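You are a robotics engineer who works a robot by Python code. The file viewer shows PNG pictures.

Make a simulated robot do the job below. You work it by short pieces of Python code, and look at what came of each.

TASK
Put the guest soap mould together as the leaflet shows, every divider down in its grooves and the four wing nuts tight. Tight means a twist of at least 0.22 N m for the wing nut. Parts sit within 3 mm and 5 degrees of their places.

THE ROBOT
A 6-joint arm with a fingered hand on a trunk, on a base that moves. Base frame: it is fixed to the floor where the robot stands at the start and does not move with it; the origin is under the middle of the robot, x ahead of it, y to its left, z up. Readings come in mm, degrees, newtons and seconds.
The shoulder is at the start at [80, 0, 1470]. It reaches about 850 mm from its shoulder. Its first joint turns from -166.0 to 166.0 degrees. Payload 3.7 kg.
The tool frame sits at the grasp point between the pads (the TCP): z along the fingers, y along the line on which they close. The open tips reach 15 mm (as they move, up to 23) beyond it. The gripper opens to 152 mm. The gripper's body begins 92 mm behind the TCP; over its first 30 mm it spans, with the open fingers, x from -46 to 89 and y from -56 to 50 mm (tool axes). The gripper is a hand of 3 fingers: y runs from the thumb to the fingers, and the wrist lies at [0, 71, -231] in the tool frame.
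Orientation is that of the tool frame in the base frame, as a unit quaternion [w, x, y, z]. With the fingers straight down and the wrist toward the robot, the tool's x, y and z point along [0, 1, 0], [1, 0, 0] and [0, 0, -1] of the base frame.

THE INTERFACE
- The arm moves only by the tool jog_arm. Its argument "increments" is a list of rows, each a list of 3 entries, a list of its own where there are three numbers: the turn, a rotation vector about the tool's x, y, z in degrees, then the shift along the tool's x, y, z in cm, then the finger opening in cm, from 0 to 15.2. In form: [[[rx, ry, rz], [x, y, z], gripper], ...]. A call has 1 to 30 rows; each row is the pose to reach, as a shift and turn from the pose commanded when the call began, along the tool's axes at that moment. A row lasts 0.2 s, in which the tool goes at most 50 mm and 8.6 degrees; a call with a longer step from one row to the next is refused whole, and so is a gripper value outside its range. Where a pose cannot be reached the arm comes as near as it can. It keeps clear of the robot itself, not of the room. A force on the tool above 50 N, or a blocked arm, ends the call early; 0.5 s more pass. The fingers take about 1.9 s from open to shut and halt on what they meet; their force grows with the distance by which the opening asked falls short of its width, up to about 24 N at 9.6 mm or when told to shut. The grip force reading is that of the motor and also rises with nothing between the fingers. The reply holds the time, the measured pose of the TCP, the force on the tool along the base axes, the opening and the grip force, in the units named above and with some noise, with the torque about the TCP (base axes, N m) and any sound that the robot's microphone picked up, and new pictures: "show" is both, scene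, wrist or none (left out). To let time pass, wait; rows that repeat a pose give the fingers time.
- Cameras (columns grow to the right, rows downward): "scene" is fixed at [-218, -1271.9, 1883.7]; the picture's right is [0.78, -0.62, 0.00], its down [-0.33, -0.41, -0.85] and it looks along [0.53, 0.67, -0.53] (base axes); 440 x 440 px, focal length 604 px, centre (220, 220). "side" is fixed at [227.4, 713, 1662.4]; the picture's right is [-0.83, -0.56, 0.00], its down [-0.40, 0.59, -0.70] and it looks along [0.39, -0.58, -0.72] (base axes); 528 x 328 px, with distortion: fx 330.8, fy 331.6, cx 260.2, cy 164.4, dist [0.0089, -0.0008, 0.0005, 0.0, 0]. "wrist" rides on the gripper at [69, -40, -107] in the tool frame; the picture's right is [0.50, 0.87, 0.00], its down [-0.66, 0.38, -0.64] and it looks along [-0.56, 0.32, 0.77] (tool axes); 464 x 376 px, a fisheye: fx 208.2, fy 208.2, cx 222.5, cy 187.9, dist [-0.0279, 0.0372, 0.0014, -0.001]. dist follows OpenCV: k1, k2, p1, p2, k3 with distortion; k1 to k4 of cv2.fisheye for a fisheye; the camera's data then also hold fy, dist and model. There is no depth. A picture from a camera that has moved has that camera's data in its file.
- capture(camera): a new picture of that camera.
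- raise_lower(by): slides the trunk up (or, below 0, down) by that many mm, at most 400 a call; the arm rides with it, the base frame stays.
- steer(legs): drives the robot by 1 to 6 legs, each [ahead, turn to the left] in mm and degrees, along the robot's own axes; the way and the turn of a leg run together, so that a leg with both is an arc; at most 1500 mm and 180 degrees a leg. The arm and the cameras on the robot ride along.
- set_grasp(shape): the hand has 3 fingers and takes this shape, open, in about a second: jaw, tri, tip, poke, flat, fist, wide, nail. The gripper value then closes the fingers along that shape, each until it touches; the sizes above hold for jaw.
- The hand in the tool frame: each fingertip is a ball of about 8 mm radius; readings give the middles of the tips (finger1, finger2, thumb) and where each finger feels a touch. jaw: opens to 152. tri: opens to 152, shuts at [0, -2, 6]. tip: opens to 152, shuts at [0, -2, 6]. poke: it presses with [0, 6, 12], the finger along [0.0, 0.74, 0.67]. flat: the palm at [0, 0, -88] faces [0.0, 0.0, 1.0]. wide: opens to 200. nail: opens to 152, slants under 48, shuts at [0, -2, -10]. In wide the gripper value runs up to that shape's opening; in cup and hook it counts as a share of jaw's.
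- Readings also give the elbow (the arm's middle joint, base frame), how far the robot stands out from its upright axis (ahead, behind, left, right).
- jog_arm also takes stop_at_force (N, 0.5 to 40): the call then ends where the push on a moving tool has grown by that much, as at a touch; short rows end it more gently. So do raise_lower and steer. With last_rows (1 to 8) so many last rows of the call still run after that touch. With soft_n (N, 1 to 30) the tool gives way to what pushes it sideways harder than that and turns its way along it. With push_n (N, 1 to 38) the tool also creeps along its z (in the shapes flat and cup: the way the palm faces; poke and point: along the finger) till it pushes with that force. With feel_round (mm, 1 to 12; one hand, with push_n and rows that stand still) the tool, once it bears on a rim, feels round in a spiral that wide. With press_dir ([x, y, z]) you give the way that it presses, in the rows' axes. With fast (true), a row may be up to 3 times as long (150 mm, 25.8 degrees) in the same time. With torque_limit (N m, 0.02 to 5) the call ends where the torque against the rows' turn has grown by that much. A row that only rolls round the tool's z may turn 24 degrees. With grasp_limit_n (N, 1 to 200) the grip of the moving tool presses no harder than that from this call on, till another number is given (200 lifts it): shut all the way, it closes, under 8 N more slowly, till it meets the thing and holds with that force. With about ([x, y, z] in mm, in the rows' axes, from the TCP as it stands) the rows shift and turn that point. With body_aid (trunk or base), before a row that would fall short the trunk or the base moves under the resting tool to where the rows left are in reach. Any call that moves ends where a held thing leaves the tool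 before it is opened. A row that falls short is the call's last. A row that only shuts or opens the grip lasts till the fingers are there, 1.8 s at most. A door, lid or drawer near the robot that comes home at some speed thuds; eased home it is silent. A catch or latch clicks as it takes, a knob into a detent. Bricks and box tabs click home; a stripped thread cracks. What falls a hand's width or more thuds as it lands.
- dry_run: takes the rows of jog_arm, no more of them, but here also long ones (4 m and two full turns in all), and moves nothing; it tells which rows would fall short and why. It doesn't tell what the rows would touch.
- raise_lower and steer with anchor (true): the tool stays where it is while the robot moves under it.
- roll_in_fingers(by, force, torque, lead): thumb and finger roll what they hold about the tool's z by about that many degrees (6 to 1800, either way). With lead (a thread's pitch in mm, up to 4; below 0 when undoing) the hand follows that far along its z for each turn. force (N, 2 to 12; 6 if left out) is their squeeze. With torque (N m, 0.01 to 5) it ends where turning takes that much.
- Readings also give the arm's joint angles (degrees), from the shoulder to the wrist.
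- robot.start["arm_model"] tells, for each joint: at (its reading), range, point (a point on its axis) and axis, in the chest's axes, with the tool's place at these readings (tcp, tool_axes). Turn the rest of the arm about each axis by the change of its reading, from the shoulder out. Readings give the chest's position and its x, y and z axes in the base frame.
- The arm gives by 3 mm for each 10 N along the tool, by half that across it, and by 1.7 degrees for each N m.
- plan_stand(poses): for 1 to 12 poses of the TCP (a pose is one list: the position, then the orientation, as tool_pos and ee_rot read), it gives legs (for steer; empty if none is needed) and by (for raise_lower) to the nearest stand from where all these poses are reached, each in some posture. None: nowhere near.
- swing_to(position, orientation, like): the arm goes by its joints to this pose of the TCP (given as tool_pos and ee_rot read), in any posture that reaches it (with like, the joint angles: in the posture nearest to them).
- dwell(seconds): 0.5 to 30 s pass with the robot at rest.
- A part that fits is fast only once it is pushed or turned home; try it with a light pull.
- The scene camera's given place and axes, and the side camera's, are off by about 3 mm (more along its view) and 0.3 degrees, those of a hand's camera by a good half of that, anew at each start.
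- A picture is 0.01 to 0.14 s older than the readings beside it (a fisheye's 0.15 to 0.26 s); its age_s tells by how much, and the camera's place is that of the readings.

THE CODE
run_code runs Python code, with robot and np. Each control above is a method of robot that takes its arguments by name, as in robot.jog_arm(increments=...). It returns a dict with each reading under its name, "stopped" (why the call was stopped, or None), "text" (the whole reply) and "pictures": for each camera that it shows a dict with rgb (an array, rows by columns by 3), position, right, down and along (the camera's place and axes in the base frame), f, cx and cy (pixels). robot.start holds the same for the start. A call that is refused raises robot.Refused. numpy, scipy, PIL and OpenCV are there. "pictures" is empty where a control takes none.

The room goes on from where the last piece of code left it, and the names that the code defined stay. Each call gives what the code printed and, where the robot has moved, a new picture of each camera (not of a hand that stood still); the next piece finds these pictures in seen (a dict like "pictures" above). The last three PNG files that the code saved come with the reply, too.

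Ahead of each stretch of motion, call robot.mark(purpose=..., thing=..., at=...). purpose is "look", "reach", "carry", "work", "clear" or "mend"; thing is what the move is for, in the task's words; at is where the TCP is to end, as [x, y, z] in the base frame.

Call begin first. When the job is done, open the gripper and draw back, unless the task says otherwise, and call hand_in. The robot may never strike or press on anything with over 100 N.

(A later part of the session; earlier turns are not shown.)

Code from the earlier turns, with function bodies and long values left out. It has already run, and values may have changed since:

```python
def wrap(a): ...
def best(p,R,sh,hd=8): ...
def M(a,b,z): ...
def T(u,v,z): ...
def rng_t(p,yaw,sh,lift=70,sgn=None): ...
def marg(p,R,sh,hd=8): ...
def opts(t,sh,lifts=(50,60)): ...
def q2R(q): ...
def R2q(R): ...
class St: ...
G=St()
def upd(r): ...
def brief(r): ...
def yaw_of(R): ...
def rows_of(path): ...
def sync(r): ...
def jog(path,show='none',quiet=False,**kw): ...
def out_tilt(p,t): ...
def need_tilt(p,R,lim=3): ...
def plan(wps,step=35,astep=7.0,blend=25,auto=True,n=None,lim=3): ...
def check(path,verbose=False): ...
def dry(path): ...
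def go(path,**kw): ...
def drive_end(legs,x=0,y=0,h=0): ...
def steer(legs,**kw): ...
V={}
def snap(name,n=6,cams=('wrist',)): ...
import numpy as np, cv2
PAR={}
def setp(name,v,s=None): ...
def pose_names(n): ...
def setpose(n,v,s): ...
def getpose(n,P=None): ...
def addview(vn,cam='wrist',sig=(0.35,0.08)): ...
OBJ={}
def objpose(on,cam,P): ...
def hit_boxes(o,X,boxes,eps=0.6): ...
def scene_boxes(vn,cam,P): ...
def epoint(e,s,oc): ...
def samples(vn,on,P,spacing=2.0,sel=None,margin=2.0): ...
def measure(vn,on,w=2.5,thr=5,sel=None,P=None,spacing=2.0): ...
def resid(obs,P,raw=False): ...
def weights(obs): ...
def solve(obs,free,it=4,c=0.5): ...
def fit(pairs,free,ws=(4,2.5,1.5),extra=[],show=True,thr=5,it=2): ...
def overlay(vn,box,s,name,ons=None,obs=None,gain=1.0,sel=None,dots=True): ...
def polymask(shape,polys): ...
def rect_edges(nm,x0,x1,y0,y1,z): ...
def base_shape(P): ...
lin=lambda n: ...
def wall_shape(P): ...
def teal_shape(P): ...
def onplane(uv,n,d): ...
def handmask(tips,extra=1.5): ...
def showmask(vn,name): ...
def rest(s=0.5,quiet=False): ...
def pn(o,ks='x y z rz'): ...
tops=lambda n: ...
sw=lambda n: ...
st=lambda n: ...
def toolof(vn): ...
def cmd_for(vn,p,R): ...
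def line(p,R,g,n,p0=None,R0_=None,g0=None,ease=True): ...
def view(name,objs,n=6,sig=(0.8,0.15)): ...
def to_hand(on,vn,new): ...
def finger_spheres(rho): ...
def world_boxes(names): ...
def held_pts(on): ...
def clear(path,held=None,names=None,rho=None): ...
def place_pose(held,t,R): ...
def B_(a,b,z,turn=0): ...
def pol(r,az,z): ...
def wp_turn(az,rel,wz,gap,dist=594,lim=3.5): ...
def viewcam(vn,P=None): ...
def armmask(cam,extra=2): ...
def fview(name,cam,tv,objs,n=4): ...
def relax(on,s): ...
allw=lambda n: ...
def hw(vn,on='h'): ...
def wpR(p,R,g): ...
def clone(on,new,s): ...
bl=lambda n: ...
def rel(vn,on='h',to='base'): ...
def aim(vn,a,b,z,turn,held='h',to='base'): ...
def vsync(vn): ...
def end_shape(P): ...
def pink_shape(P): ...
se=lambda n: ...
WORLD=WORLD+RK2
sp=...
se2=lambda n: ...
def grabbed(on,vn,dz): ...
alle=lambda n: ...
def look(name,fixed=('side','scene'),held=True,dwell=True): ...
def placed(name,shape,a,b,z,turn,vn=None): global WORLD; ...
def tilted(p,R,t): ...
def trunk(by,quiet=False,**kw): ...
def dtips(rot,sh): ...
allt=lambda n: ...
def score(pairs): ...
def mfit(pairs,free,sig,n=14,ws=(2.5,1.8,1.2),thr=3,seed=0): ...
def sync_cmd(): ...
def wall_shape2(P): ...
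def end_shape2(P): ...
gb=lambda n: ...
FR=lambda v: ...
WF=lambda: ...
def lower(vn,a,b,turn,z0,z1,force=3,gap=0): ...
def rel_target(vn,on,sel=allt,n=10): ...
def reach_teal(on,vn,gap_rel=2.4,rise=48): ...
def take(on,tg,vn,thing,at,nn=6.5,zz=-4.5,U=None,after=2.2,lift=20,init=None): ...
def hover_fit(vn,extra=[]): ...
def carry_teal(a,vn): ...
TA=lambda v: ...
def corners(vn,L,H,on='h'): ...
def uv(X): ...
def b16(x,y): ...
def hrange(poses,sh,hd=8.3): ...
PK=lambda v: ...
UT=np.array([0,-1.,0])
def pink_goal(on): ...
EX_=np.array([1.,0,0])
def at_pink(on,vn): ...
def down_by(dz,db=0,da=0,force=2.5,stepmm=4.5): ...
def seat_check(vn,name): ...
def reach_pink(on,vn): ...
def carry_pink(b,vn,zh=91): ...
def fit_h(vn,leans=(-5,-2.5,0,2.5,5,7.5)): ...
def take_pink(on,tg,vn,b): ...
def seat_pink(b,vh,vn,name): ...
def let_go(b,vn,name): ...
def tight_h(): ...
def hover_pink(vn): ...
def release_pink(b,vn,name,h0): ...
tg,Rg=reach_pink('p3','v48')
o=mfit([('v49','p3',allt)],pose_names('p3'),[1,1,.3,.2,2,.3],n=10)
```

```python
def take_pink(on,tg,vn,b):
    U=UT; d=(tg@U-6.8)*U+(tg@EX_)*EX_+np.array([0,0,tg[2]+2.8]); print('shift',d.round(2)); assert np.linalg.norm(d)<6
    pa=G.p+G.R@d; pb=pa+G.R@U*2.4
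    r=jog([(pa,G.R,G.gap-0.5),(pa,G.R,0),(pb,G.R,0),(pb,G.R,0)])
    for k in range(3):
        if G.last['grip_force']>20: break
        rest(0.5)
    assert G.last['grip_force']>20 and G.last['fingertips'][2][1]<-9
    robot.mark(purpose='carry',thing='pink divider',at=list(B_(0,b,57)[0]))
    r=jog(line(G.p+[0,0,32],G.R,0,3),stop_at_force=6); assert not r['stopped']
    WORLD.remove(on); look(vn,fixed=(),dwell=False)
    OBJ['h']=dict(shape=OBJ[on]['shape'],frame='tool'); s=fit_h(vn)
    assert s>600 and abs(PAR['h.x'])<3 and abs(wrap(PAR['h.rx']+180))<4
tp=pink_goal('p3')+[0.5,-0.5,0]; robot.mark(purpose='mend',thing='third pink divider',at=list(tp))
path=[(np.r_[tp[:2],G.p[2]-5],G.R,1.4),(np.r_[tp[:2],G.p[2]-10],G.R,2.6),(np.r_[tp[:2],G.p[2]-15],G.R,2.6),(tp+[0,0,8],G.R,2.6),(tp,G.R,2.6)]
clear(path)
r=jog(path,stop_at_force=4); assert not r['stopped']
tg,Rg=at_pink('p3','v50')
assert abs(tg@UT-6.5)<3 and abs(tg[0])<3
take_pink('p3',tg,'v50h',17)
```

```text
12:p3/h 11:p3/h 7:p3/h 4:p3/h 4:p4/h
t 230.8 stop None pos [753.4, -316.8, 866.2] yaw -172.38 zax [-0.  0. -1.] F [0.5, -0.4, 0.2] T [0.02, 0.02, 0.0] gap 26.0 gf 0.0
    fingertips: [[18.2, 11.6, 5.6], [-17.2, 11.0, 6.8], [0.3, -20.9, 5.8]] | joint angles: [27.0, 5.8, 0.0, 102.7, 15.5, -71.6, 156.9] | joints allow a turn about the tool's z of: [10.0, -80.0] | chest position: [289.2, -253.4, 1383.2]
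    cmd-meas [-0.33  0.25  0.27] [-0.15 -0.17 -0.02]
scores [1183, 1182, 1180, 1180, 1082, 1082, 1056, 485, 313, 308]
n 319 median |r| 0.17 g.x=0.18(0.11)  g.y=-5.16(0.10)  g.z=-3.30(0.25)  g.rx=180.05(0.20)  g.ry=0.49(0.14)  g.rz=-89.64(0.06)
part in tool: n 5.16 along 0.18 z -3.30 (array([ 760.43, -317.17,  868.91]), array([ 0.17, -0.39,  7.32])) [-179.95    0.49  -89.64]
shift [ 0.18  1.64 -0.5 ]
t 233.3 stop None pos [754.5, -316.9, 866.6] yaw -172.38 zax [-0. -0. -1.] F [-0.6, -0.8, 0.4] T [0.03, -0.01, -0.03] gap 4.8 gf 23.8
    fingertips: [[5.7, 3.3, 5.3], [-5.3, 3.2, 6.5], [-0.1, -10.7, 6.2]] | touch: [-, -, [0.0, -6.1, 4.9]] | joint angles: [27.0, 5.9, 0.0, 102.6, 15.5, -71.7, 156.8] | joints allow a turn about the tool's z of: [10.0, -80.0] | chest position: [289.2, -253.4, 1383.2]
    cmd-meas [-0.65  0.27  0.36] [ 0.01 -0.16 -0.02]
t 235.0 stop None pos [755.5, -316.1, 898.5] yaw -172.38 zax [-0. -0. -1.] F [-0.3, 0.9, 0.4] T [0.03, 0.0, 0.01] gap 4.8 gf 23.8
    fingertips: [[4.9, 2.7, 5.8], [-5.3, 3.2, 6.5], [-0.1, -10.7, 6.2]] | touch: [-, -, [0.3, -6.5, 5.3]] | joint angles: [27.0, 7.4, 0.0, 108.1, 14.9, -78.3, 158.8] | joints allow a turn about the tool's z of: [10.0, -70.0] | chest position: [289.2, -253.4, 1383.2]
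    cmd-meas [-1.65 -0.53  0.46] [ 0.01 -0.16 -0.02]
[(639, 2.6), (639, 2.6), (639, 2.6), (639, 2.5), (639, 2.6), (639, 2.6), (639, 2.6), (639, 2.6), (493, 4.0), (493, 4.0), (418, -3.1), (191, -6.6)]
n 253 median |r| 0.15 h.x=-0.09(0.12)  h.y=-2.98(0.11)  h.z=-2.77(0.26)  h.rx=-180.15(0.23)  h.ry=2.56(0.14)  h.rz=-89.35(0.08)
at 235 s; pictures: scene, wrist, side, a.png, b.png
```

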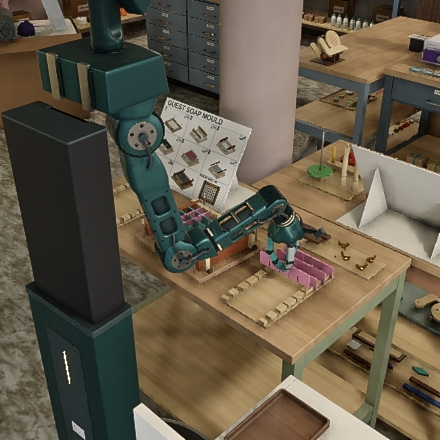

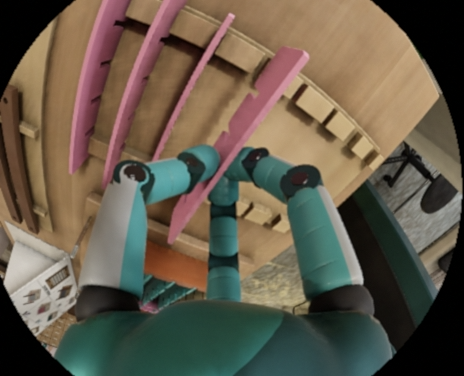

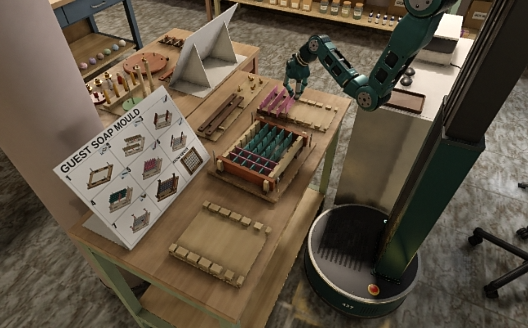

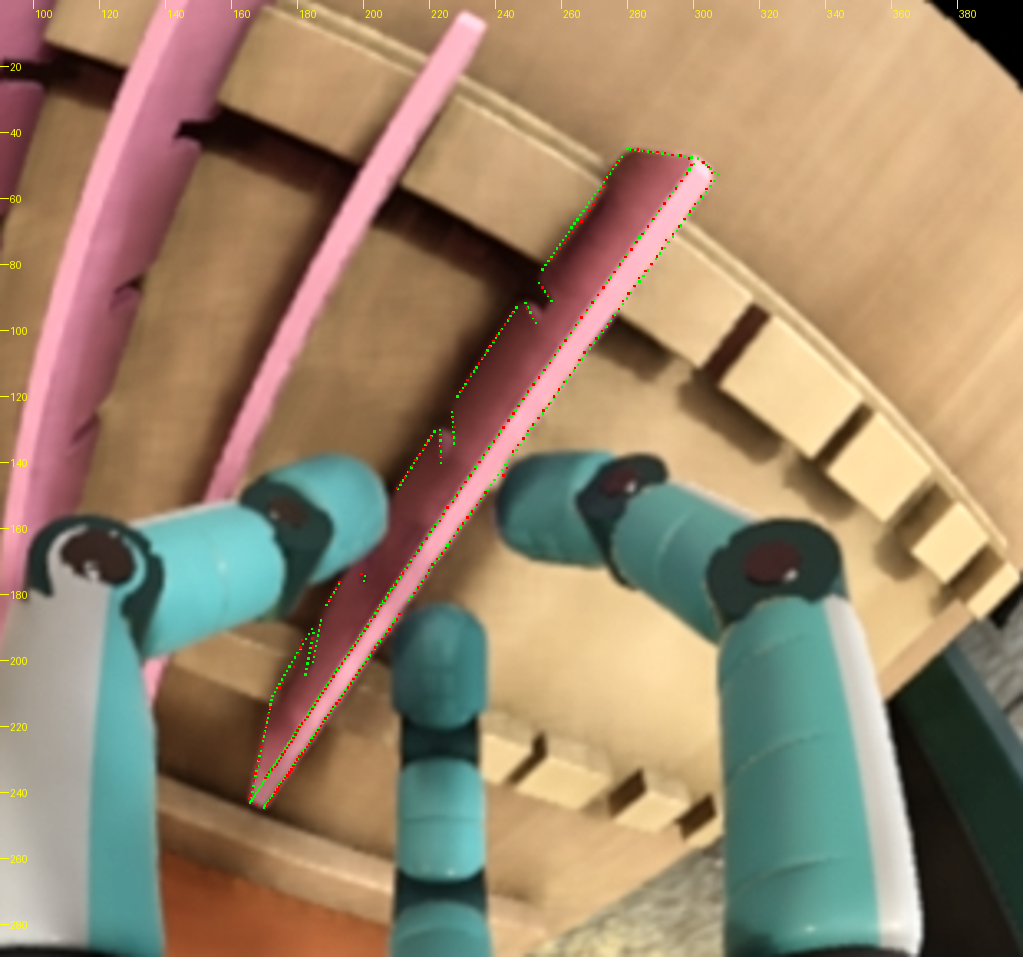

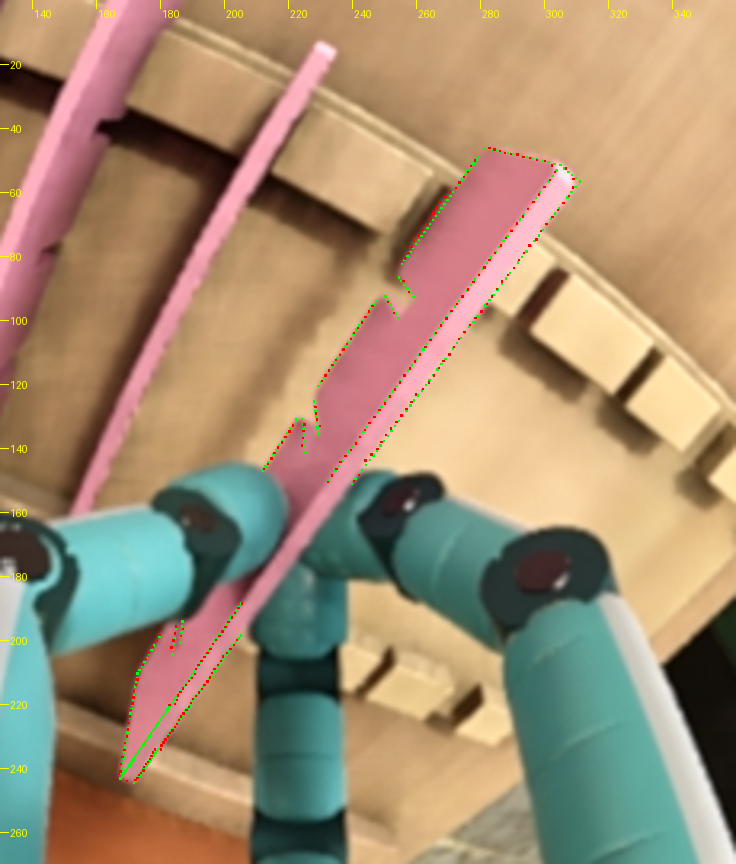

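```python
carry_pink(17,'v51')
```

```text
30:p4/h 37:p4/p 46:p4/p 48:eR/p 36:eR/p 33:eR/p 32:eR/p 32:eR/p 32:eR/p 33:eR/p 30:stud/p 31:wN/p 31:wN/p 30:wN/p 16:wN/p 5:wN/p
rows 16 min margin 12.5
t 238.6 stop None pos [699.3, 14.1, 929.9] yaw -85.64 zax [-0.   -0.05 -1.  ] F [-0.5, 0.1, -1.3] T [0.03, 0.03, 0.01] gap 4.8 gf 23.6
    fingertips: [[4.9, 2.7, 5.8], [-5.2, 3.2, 4.9], [-0.1, -10.7, 6.2]] | touch: [-, -, [-0.3, -6.0, 5.4]] | joint angles: [-18.3, 18.6, 0.0, 99.5, 33.6, -98.5, 126.6] | joints allow a turn about the tool's z of: [50.0, -30.0] | chest position: [289.0, -253.3, 1383.2]
    cmd-meas [ 0.69  1.   -0.89] [ 0.08 -0.03 -0.02]
scores [5625, 5624, 5624, 5624, 3655, 3633]
n 1601 median |r| 0.24 
scores [739, 739, 739, 739, 739, 739, 739, 739]
n 270 median |r| 0.24 h.x=0.14(0.11)  h.y=-2.95(0.09)  h.z=-2.91(0.19)  h.rx=-180.34(0.20)  h.ry=2.47(0.14)  h.rz=-89.33(0.07)
(array([ 1.3 , 17.84, 92.33]), array([-0.25,  0.26, 90.05])) [-0.97, 1.26, 1.93, 0.05, -0.0, 0.21]
[[ 88.6  17.9  92.7]
 [-86.   17.8  91.9]
 [ 88.8  17.7  52.7]
 [-85.8  17.6  51.9]]
at 239 s; pictures: scene, wrist, side, a.png
```

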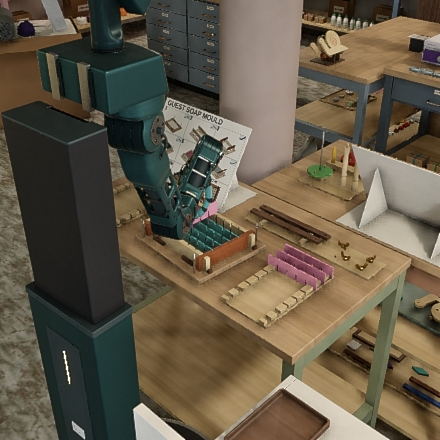

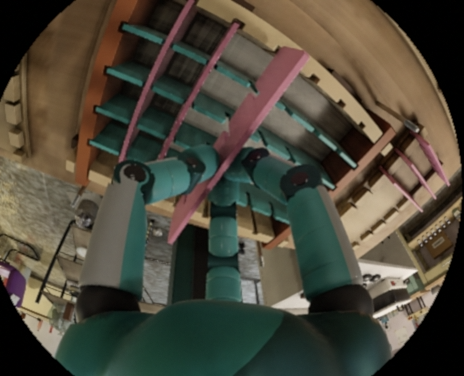

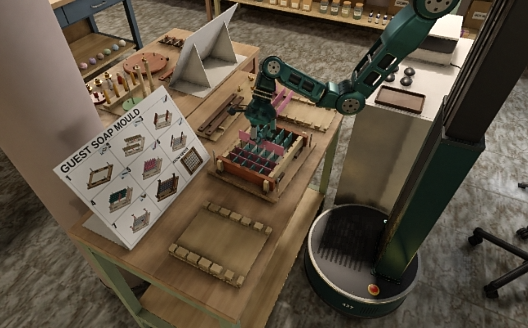

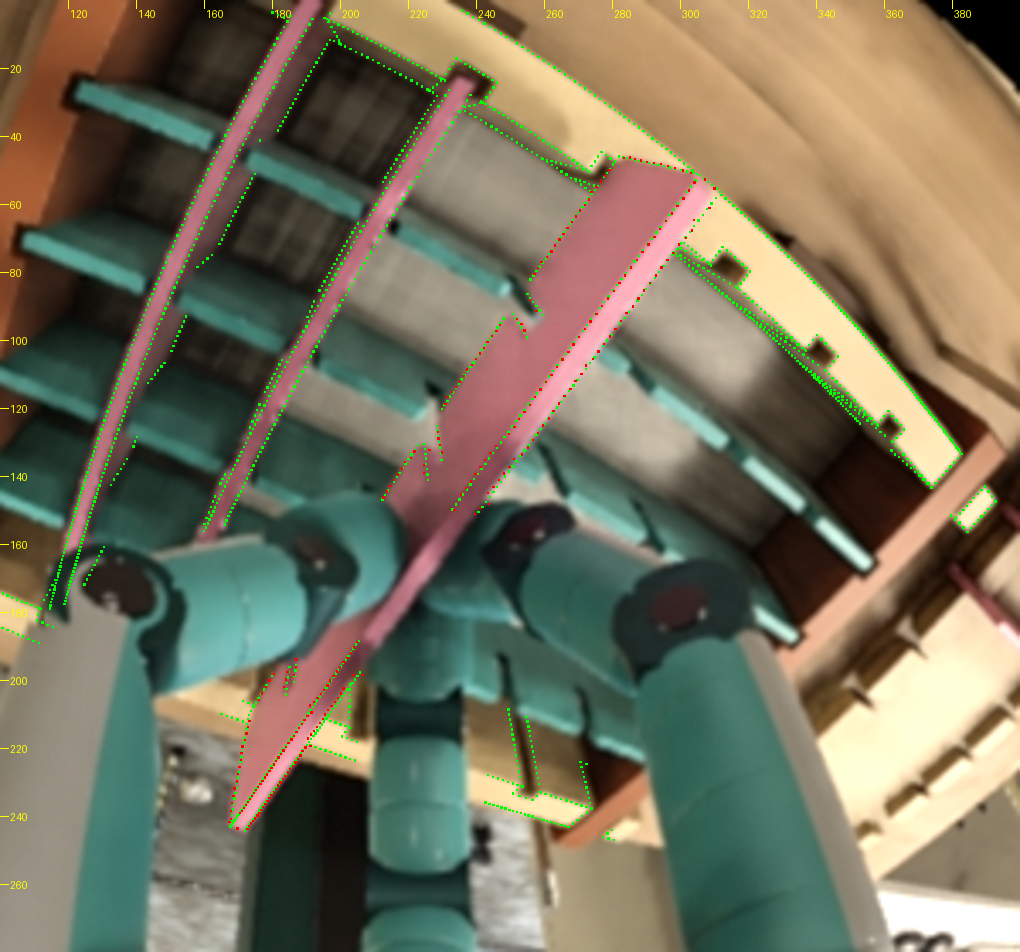

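```python
def nudge_pink(b,vh,vn):
    c=corners(vh,PAR['PL'],40); m=c[2:].mean(0); top=c[:2].mean(0)
    da=0.35-m[0]; db=b-0.5*(m[1]+top[1]); dz=min(c[2,2],c[3,2])-47.6
    t,R=getpose('base'); d=R@np.array([da,db,0.]); print('nudge',round(da,2),round(db,2),round(dz,1))
    r=jog([(G.p+d*1.0+[0,0,-dz*0.4],G.R,0),(G.p+d+[0,0,-dz],G.R,0)],stop_at_force=3); hover_pink(vn)
def offs(b,vh):
    c=corners(vh,PAR['PL'],40); m=c[2:].mean(0); top=c[:2].mean(0); return 0.35-m[0], b-0.5*(m[1]+top[1])
nudge_pink(17,'v51','v52')
print(offs(17,'v52'))
if abs(offs(17,'v52')[0])<0.5: seat_pink(17,'v52','v53','P3')
```

```text
nudge -1.15 -0.75 4.3
t 240.0 stop None pos [699.8, 13.7, 924.2] yaw -85.76 zax [-0.   -0.05 -1.  ] F [0.4, -0.4, -0.1] T [0.04, 0.02, 0.0] gap 4.8 gf 24.2
    fingertips: [[4.9, 2.7, 5.8], [-5.2, 3.2, 4.9], [-0.1, -10.7, 6.2]] | touch: [-, -, [-0.2, -4.9, 5.0]] | joint angles: [-18.3, 18.1, 0.0, 99.2, 33.5, -97.7, 126.0] | joints allow a turn about the tool's z of: [50.0, -30.0] | chest position: [289.2, -253.1, 1383.2]
    cmd-meas [-0.91  0.58  0.51] [ 0.08 -0.02  0.09]
scores [5669, 5669, 5668, 5668, 5668, 3749]
n 1660 median |r| 0.25 
scores [715, 715, 715, 715, 715, 715, 715, 715]
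n 273 median |r| 0.21 h.x=0.18(0.13)  h.y=-2.99(0.09)  h.z=-3.05(0.20)  h.rx=-180.40(0.20)  h.ry=2.44(0.14)  h.rz=-89.36(0.07)
(array([ 0.21, 16.9 , 87.18]), array([-0.35,  0.26, 90.07])) [-0.33, 0.97, 1.45, 0.01, -0.07, 0.13]
[[ 87.5  17.   87.7]
 [-87.1  16.8  86.7]
 [ 87.8  16.8  47.7]
 [-86.8  16.6  46.7]]
(np.float64(-0.15000000000000002), np.float64(0.1999999999999993))
da,db -0.15 0.2
22:T3/h 18:T3/h 14:T3/h 10:T3/h 6:T3/h 3:T3/h
t 242.2 stop None pos [699.6, 14.0, 899.4] yaw -85.76 zax [-0.   -0.05 -1.  ] F [-0.6, -1.8, -1.1] T [-0.04, 0.02, -0.01] gap 4.8 gf 23.9
    fingertips: [[4.9, 2.7, 5.8], [-5.2, 3.2, 4.9], [-0.1, -10.7, 6.2]] | touch: [-, -, [-0.1, -5.9, 5.5]] | joint angles: [-18.5, 16.8, 0.0, 95.4, 33.1, -93.4, 123.4] | joints allow a turn about the tool's z of: [50.0, -40.0] | chest position: [289.2, -253.7, 1383.2]
    cmd-meas [-0.72  0.48  0.36] [ 0.2  -0.02  0.09]
went down 25.0
scores [684, 684, 684, 684, 684, 684, 684, 684]
n 236 median |r| 0.12 h.x=0.20(0.13)  h.y=-3.21(0.07)  h.z=-3.02(0.14)  h.rx=-180.22(0.21)  h.ry=0.70(0.13)  h.rz=-88.94(0.08)
moved in hand [ 0.02 -0.21  0.02  0.18 -1.74  0.42] F [-0.6, -1.8, -1.1]
2:T3/h 2:T3/h
t 243.2 stop None pos [698.7, 13.1, 900.4] yaw -85.76 zax [-0.   -0.05 -1.  ] F [1.1, -0.7, -0.3] T [-0.01, 0.01, 0.0] gap 12.8 gf 0.1
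    fingertips: [[9.5, 4.9, 4.3], [-7.2, 5.0, 5.0], [0.0, -14.9, 4.8]] | touch: [[9.3, -2.8, 4.7], [-8.3, -3.4, 6.2], -] | joint angles: [-18.5, 16.8, 0.0, 95.7, 33.2, -93.7, 123.5] | joints allow a turn about the tool's z of: [50.0, -40.0] | chest position: [289.3, -253.6, 1383.2]
    cmd-meas [0.18 1.38 0.86] [ 0.08 -0.02  0.09]
scores [5455, 5443, 5443, 3476]
n 1527 median |r| 0.29
at 244 s; pictures: scene, wrist, side, c.png, a.png, b.png
```

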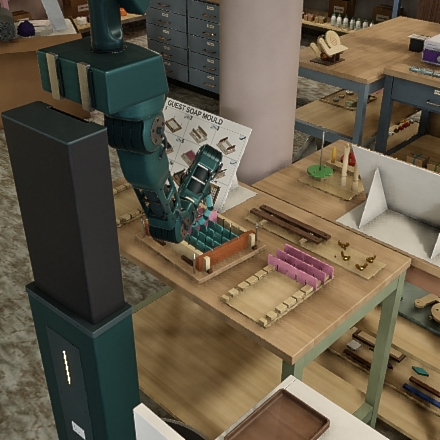

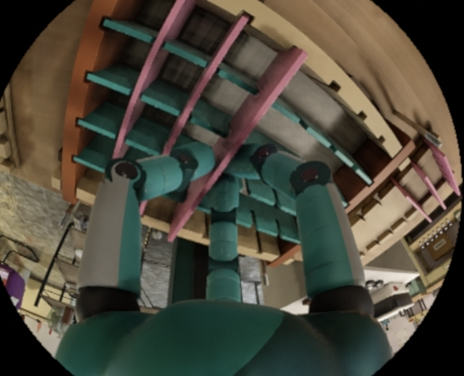

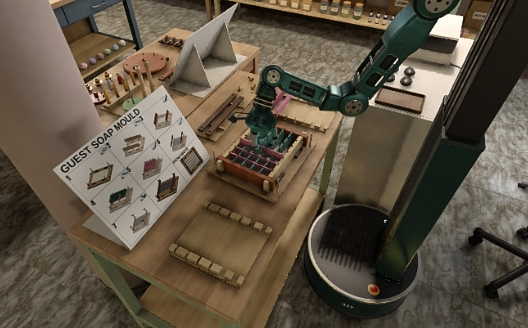

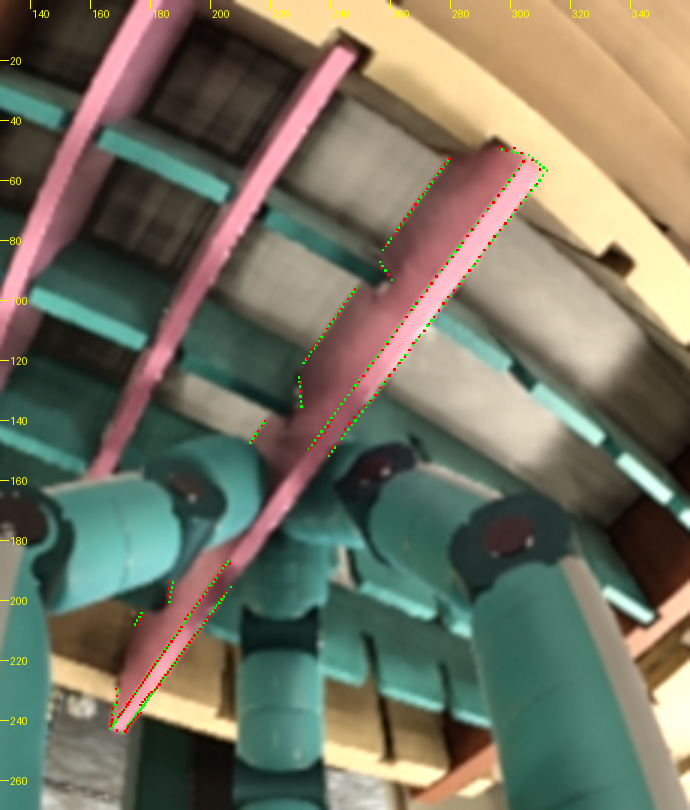

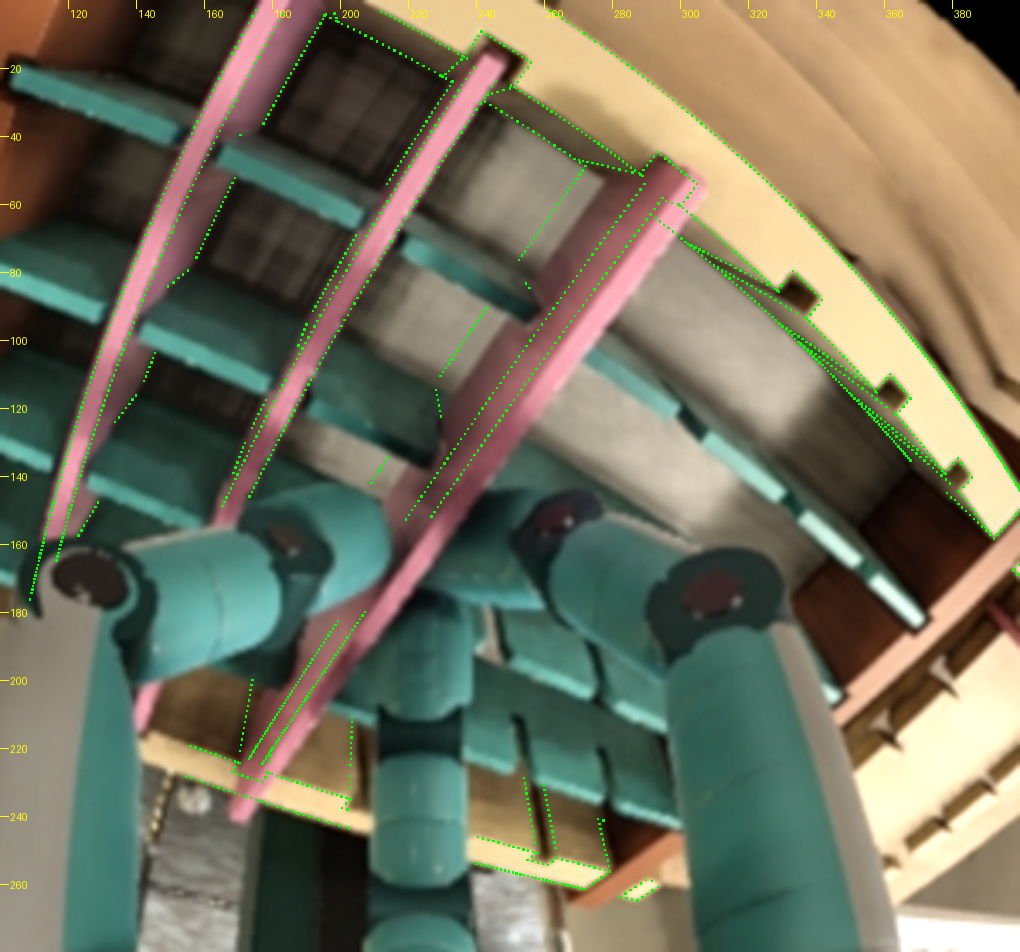

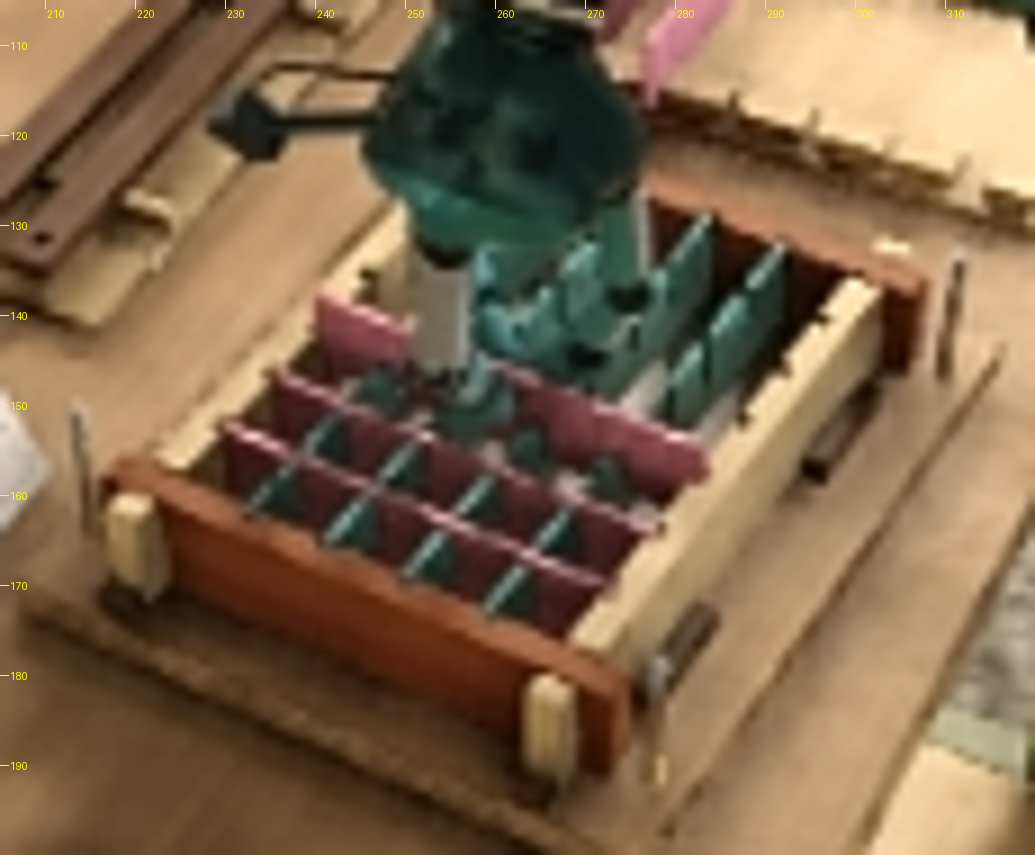

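```python
path=[(G.p+[0,0,1.5],G.R,2.3),(G.p+[0,0,2.5],G.R,2.3)]; clear(path,names=[k for k in WORLD if k!='P3'])
r=jog(path); seat_check('v54','P3')
```

```text
3:T2/h 4:T2/h
t 244.4 stop None pos [699.1, 14.8, 903.3] yaw -85.76 zax [-0.   -0.05 -1.  ] F [0.5, 0.8, 0.7] T [0.0, 0.01, 0.03] gap 21.9 gf 0.0
    fingertips: [[16.1, 9.6, 5.7], [-17.4, 9.7, 6.9], [-0.3, -20.4, 6.1]] | joint angles: [-18.3, 17.0, 0.0, 96.1, 33.3, -94.2, 123.7] | joints allow a turn about the tool's z of: [50.0, -40.0] | chest position: [289.2, -253.3, 1383.2]
    cmd-meas [-0.22 -0.32  0.46] [ 0.08 -0.02  0.09]
scores [6061, 6060, 5803, 3817]
n 1579 median |r| 0.29
at 245 s; pictures: scene, wrist, side, a.png, b.png
```

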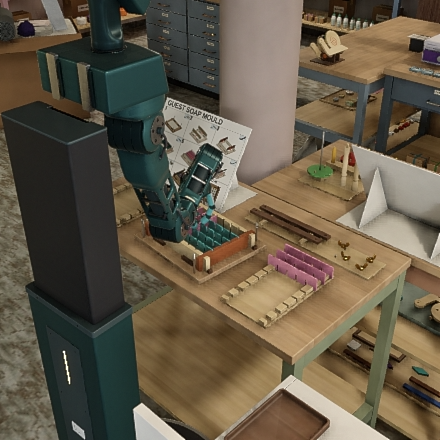

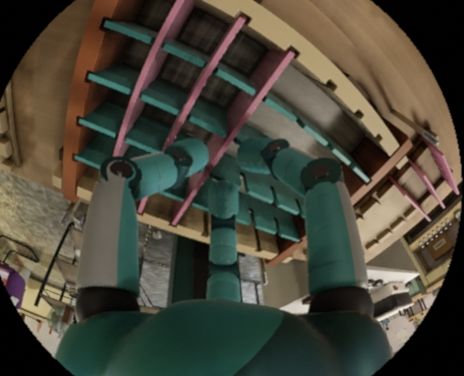

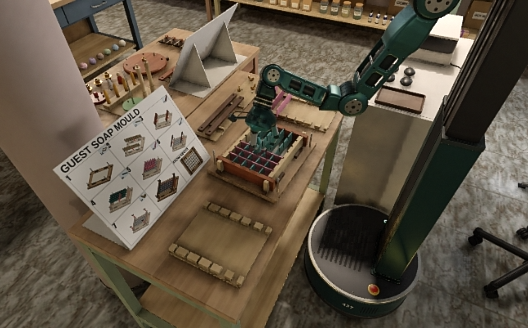

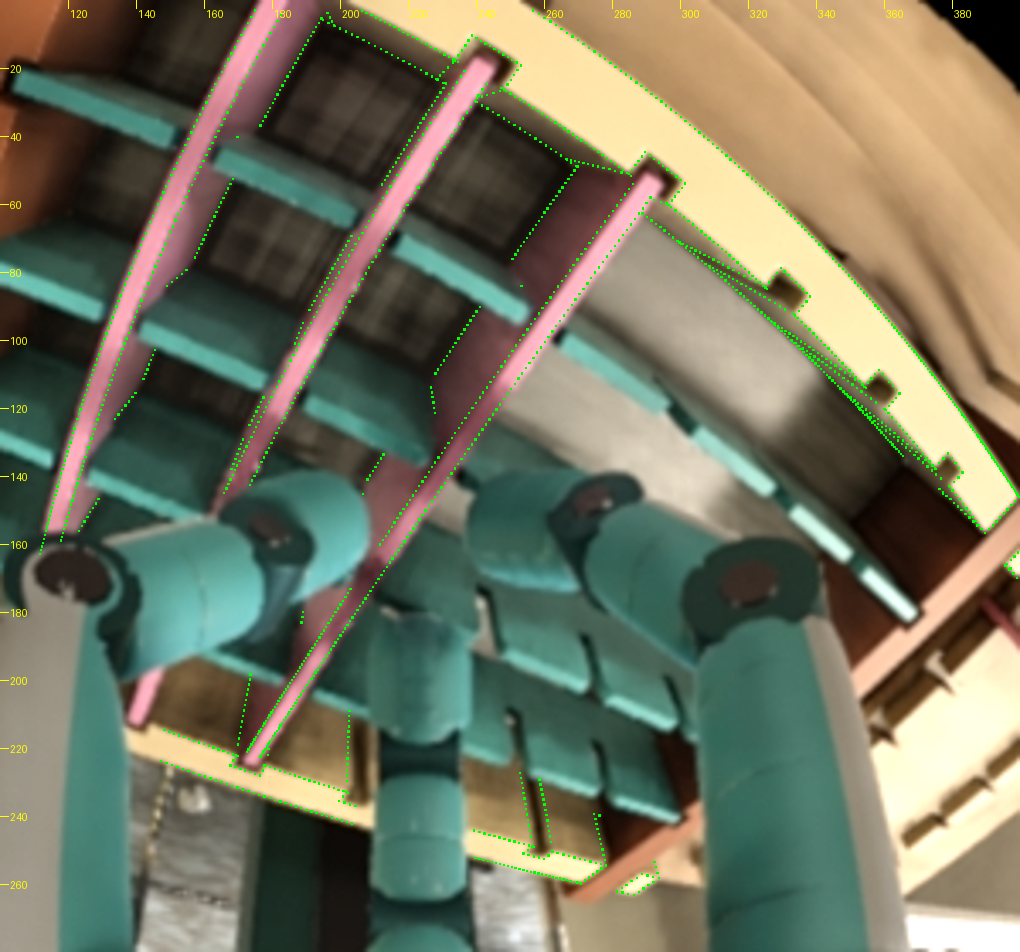

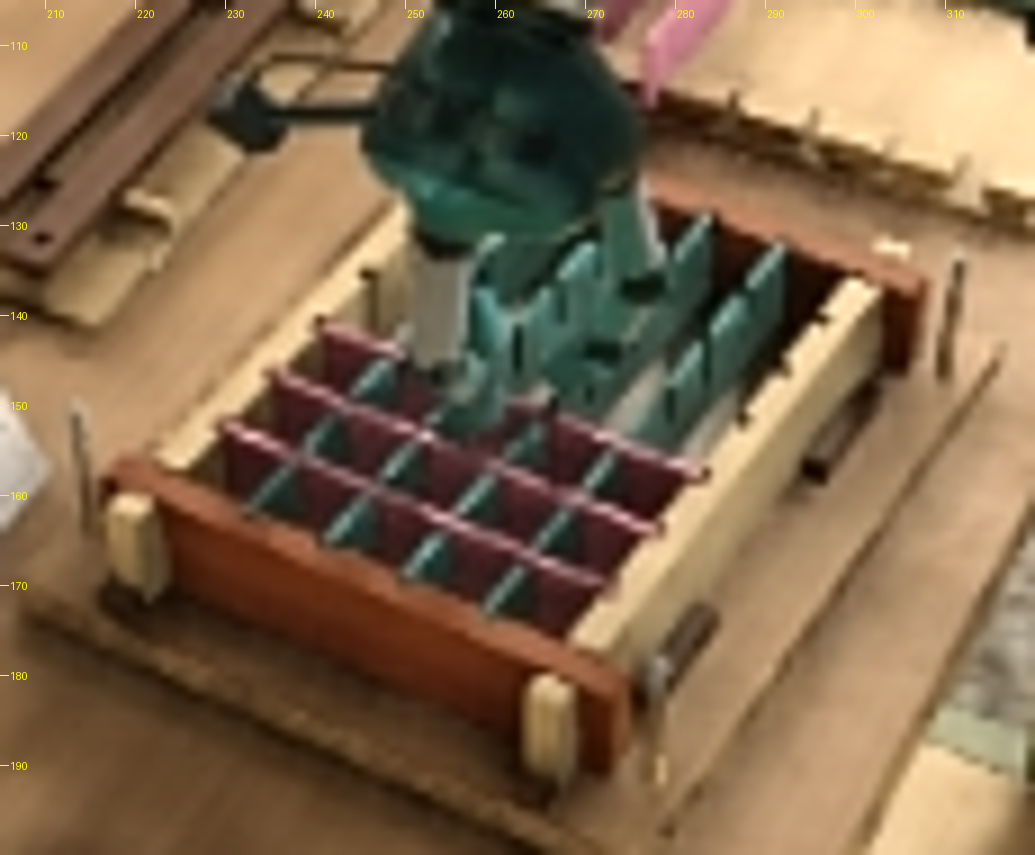

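```python
def let_go(b,vn,name):
    robot.mark(purpose='clear',thing='pink divider',at=list(G.p+[0,0,3]))
    path=[(G.p+[0,0,1.5],G.R,2.2),(G.p+[0,0,3],G.R,2.2)]; clear(path)
    r=jog(path); placed(name,OBJ['p1']['shape'],0.3,b-0.3,43.6,90); seat_check(vn,name)
def reach_pink(on,vn):
    tp=pink_goal(on)+[0,-0.6,-0.3]; robot.mark(purpose='reach',thing='next pink divider',at=list(tp))
    y0=yaw_of(G.R); w0=wpR(G.p+[0,0,20],G.R,2.2)
    p_a=np.r_[0.85*G.p[:2]+0.15*tp[:2],938]; p_b=np.r_[0.12*G.p[:2]+0.88*tp[:2],932]
    path=plan([w0,(p_a,y0-12,2.3,0.6*w0[3]),(p_b,-168,2.6),(tp+[0,0,32],-172.4,2.6),(tp,-172.4,2.6)],blend=18)
    clear(path); assert check(path)>1
    r=go(path[:-2],quiet=True); assert not r['stopped']
    r=jog(path[-2:],stop_at_force=4); assert not r['stopped']
    return at_pink(on,vn)
def carry_pink(b,vn,zh=90):
    pp,pR=place_pose('h',*B_(-0.1,b-0.8,zh-0.8,90)); z=pp[2]+31
    path=plan([(np.r_[G.p[:2],G.p[2]+26],-172.4,0),(np.r_[0.85*G.p[:2]+0.15*pp[:2],z],-160,0),wpR(pp+[0,-4,27],pR,0),wpR(pp,pR,0)],blend=18)
    clear(path,'h'); m=check(path); assert m>1
    r=go(path); assert not r['stopped']; hover_pink(vn)
tg,Rg=reach_pink('p4','v55')
assert abs(tg@UT-6.5)<3 and abs(tg[0])<3
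take_pink('p4',tg,'v55h',-17)
carry_pink(-17,'v56'); print(offs(-17.3,'v56'))
```

```text
10:T2/h 24:P3/h 34:T2/h 38:T2/h 36:eR/h 35:eR/h 34:eR/h 34:eR/h 40:eR/h 53:wF/h 49:p4/h 48:p4/h 41:p4/h 21:p4/h 4:p4/h 3:p5/h
rows 16 min margin 9.9
t 250.2 stop None pos [791.7, -311.0, 864.5] yaw -172.54 zax [-0.  0. -1.] F [0.7, 0.1, -0.2] T [0.02, -0.02, 0.0] gap 24.4 gf 0.1
    fingertips: [[18.4, 11.6, 5.8], [-17.2, 10.6, 6.8], [0.2, -21.2, 6.0]] | joint angles: [24.5, 11.6, 0.0, 94.8, 14.2, -69.1, 158.9] | joints allow a turn about the tool's z of: [10.0, -90.0] | chest position: [289.5, -253.2, 1383.0]
    cmd-meas [-0.84  0.03  1.9 ] [-0.16 -0.01  0.14]
scores [1141, 1140, 1140, 1140, 1140, 1140, 1138, 1035, 1027, 1015]
n 313 median |r| 0.17 g.x=0.28(0.11)  g.y=-5.33(0.09)  g.z=-3.65(0.25)  g.rx=179.82(0.20)  g.ry=0.66(0.14)  g.rz=-90.09(0.06)
part in tool: n 5.33 along 0.28 z -3.65 (array([ 797.79, -311.7 ,  869.54]), array([ 0.16, -0.54,  7.56])) [179.82   0.66 -90.09]
shift [ 0.28  1.47 -0.85]
t 252.4 stop None pos [793.3, -311.2, 866.2] yaw -172.54 zax [-0.  0. -1.] F [0.7, 0.4, 0.0] T [-0.02, 0.0, 0.05] gap 2.4 gf 23.7
    fingertips: [[5.1, 3.1, 5.3], [-5.2, 2.9, 6.1], [-0.3, -11.7, 6.8]] | touch: [-, -, [-0.2, -6.2, 5.8]] | joint angles: [24.6, 11.8, 0.0, 94.9, 14.2, -69.3, 158.8] | joints allow a turn about the tool's z of: [10.0, -90.0] | chest position: [289.5, -253.3, 1383.0]
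    cmd-meas [-1.48  0.07  1.05] [-0.16 -0.01  0.14]
t 254.1 stop None pos [792.3, -312.0, 899.1] yaw -172.54 zax [-0.  0. -1.] F [0.5, -0.1, -0.6] T [0.01, 0.0, 0.0] gap 2.4 gf 23.7
    fingertips: [[5.1, 3.1, 5.3], [-5.2, 2.9, 6.1], [0.1, -10.7, 5.2]] | touch: [-, -, [-0.5, -6.9, 6.6]] | joint angles: [24.7, 13.0, 0.0, 100.3, 13.8, -75.7, 160.5] | joints allow a turn about the tool's z of: [10.0, -80.0] | chest position: [289.5, -253.3, 1383.0]
    cmd-meas [-0.48  0.87  0.15] [-0.16 -0.01  0.14]
[(652, 0.5), (652, 0.5), (649, 0.5), (649, 0.5), (563, -0.4), (562, -0.4), (476, -2.9), (474, 10.1), (463, 10.4), (452, 4.3), (357, 3.2), (347, -2.7)]
n 259 median |r| 0.16 h.x=1.01(0.12)  h.y=-3.39(0.11)  h.z=-3.19(0.26)  h.rx=-180.69(0.23)  h.ry=0.52(0.13)  h.rz=-89.35(0.07)
30:p5/h 39:p5/p 49:p5/p 51:eR/p 39:eR/p 32:eR/p 32:eR/p 31:eR/p 31:eR/p 31:eR/p 20:stud/p 21:stud/p 31:wN/p 29:wN/p 14:wN/p 3:wN/p
rows 16 min margin 10.0
t 257.8 stop None pos [701.5, -20.5, 926.8] yaw -85.53 zax [-0.01 -0.01 -1.  ] F [-0.1, 0.4, -0.1] T [0.0, -0.02, -0.01] gap 2.5 gf 23.8
    fingertips: [[5.5, 3.1, 5.2], [-5.2, 2.9, 6.1], [0.1, -10.7, 5.2]] | touch: [-, -, [0.2, -6.4, 6.2]] | joint angles: [-12.2, 15.9, 0.0, 102.4, 37.8, -101.1, 122.8] | joints allow a turn about the tool's z of: [50.0, -20.0] | chest position: [289.5, -253.1, 1383.0]
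    cmd-meas [-0.78  0.45 -0.1 ] [ 0.15 -0.12 -0.14]
scores [6874, 6874, 6873, 6872, 3882, 3423]
n 1832 median |r| 0.35 
scores [785, 785, 785, 785, 785, 785, 785, 785]
n 270 median |r| 0.20 h.x=1.50(0.12)  h.y=-3.26(0.09)  h.z=-3.24(0.20)  h.rx=-180.47(0.21)  h.ry=0.76(0.13)  h.rz=-89.21(0.07)
(array([  1.67, -17.2 ,  89.59]), array([ 0.14, -0.2 , 90.08])) [-1.59, 1.59, 1.24, 0.13, -0.13, 0.07]
[[ 89.  -17.1  89.4]
 [-85.6 -17.3  89.8]
 [ 88.9 -16.9  49.4]
 [-85.7 -17.2  49.8]]
(np.float64(-1.2500000000000013), np.float64(-0.1750000000000007))
at 258 s; pictures: scene, wrist, side, b.png, a.png
```

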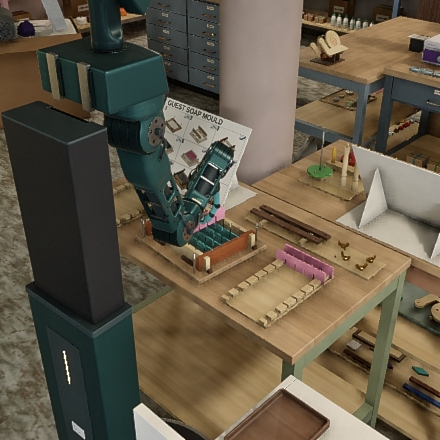

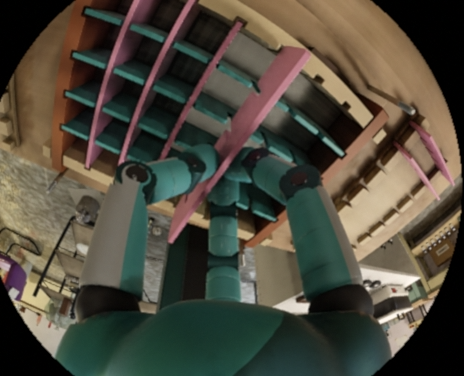

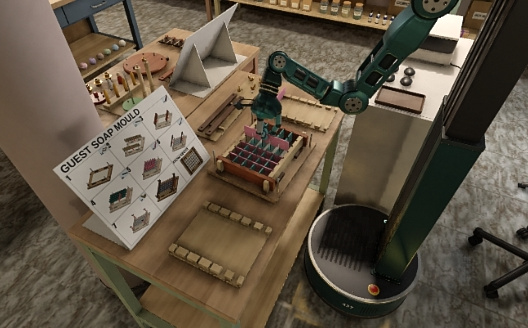

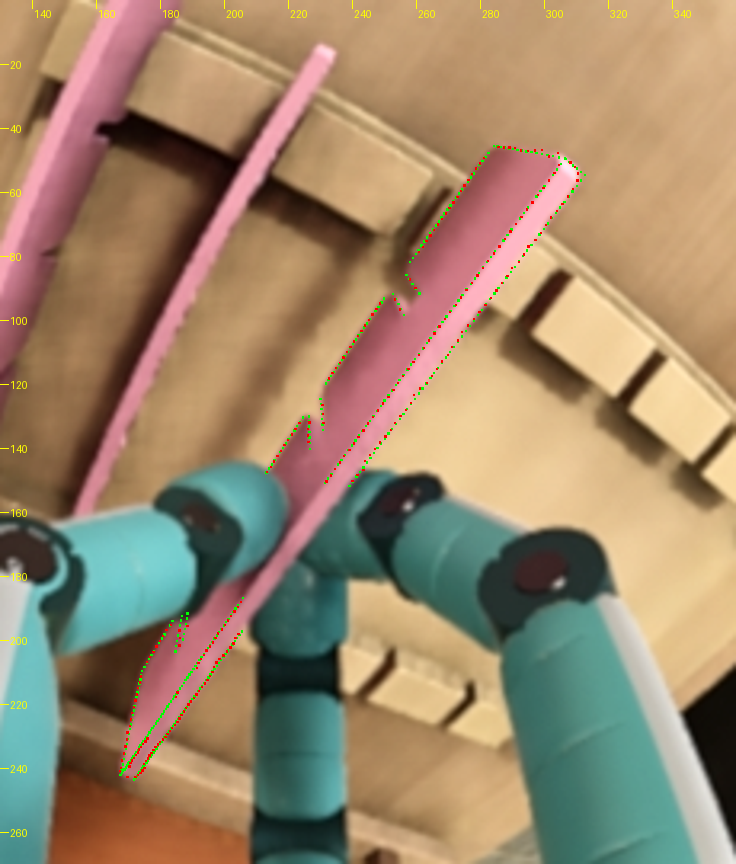

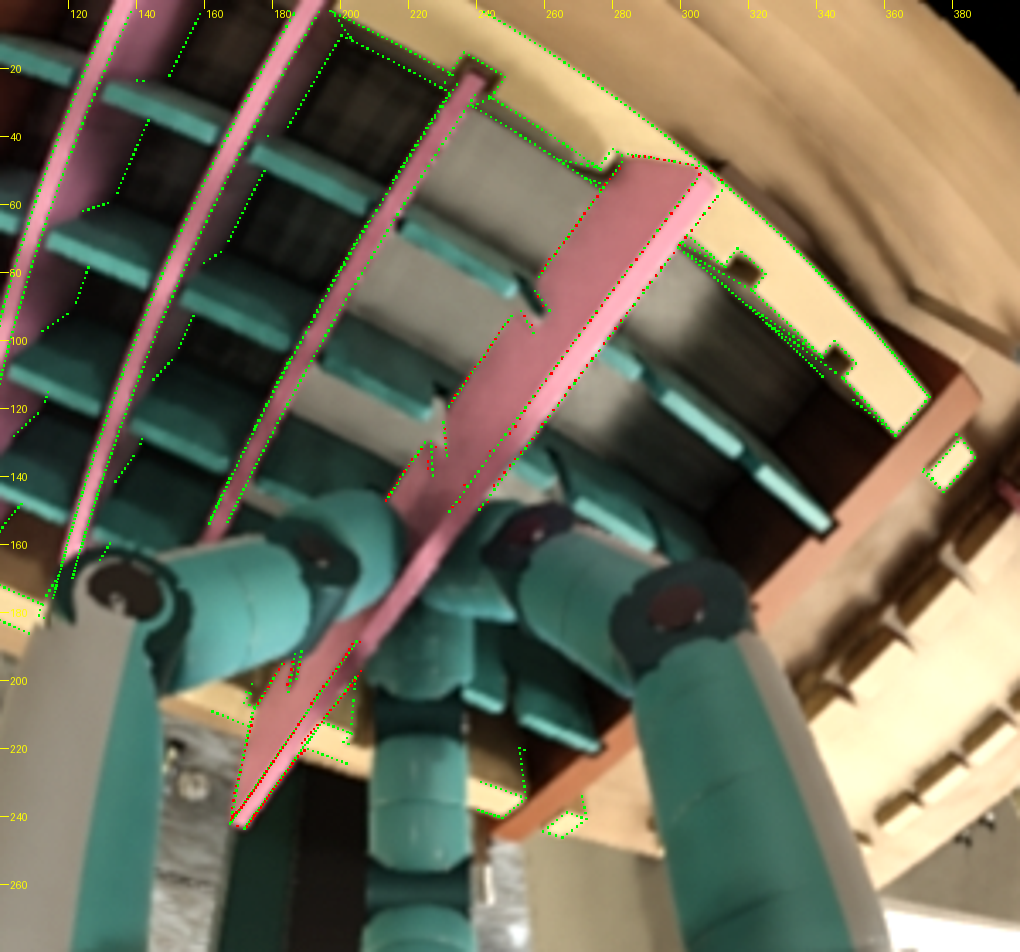

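```python
nudge_pink(-17.3,'v56','v57')
print(offs(-17.3,'v57'))
if abs(offs(-17.3,'v57')[0])<0.5: seat_pink(-17,'v57','v58','P4')
```

```text
nudge -1.25 -0.18 1.8
t 258.9 stop None pos [699.5, -21.0, 925.6] yaw -85.64 zax [-0.01 -0.01 -1.  ] F [-0.7, 0.5, -0.1] T [0.0, -0.02, -0.01] gap 2.5 gf 24.2
    fingertips: [[5.5, 3.1, 5.2], [-5.2, 2.9, 6.1], [0.1, -10.7, 5.2]] | touch: [-, -, [0.1, -6.4, 6.0]] | joint angles: [-12.3, 15.5, 0.0, 102.7, 37.8, -101.0, 122.8] | joints allow a turn about the tool's z of: [50.0, -20.0] | chest position: [289.5, -253.2, 1383.0]
    cmd-meas [-0.02  0.69 -0.7 ] [ 0.04 -0.01 -0.03]
scores [6456, 6453, 6453, 6452, 3784, 3573]
n 1829 median |r| 0.32 
scores [736, 736, 736, 736, 736, 736, 736, 736]
n 278 median |r| 0.23 h.x=1.36(0.13)  h.y=-3.30(0.09)  h.z=-3.22(0.20)  h.rx=-180.66(0.21)  h.ry=0.68(0.13)  h.rz=-89.26(0.07)
(array([ -0.28, -17.53,  88.13]), array([ 0.  , -0.07, 90.13])) [-1.59, 2.07, 0.5, 0.16, -0.13, 0.2]
[[ 87.  -17.3  88.1]
 [-87.6 -17.7  88.1]
 [ 87.  -17.3  48.1]
 [-87.6 -17.7  48.1]]
(np.float64(0.6499999999999971), np.float64(0.1999999999999993))
at 259 s; pictures: scene, wrist, side, a.png
```

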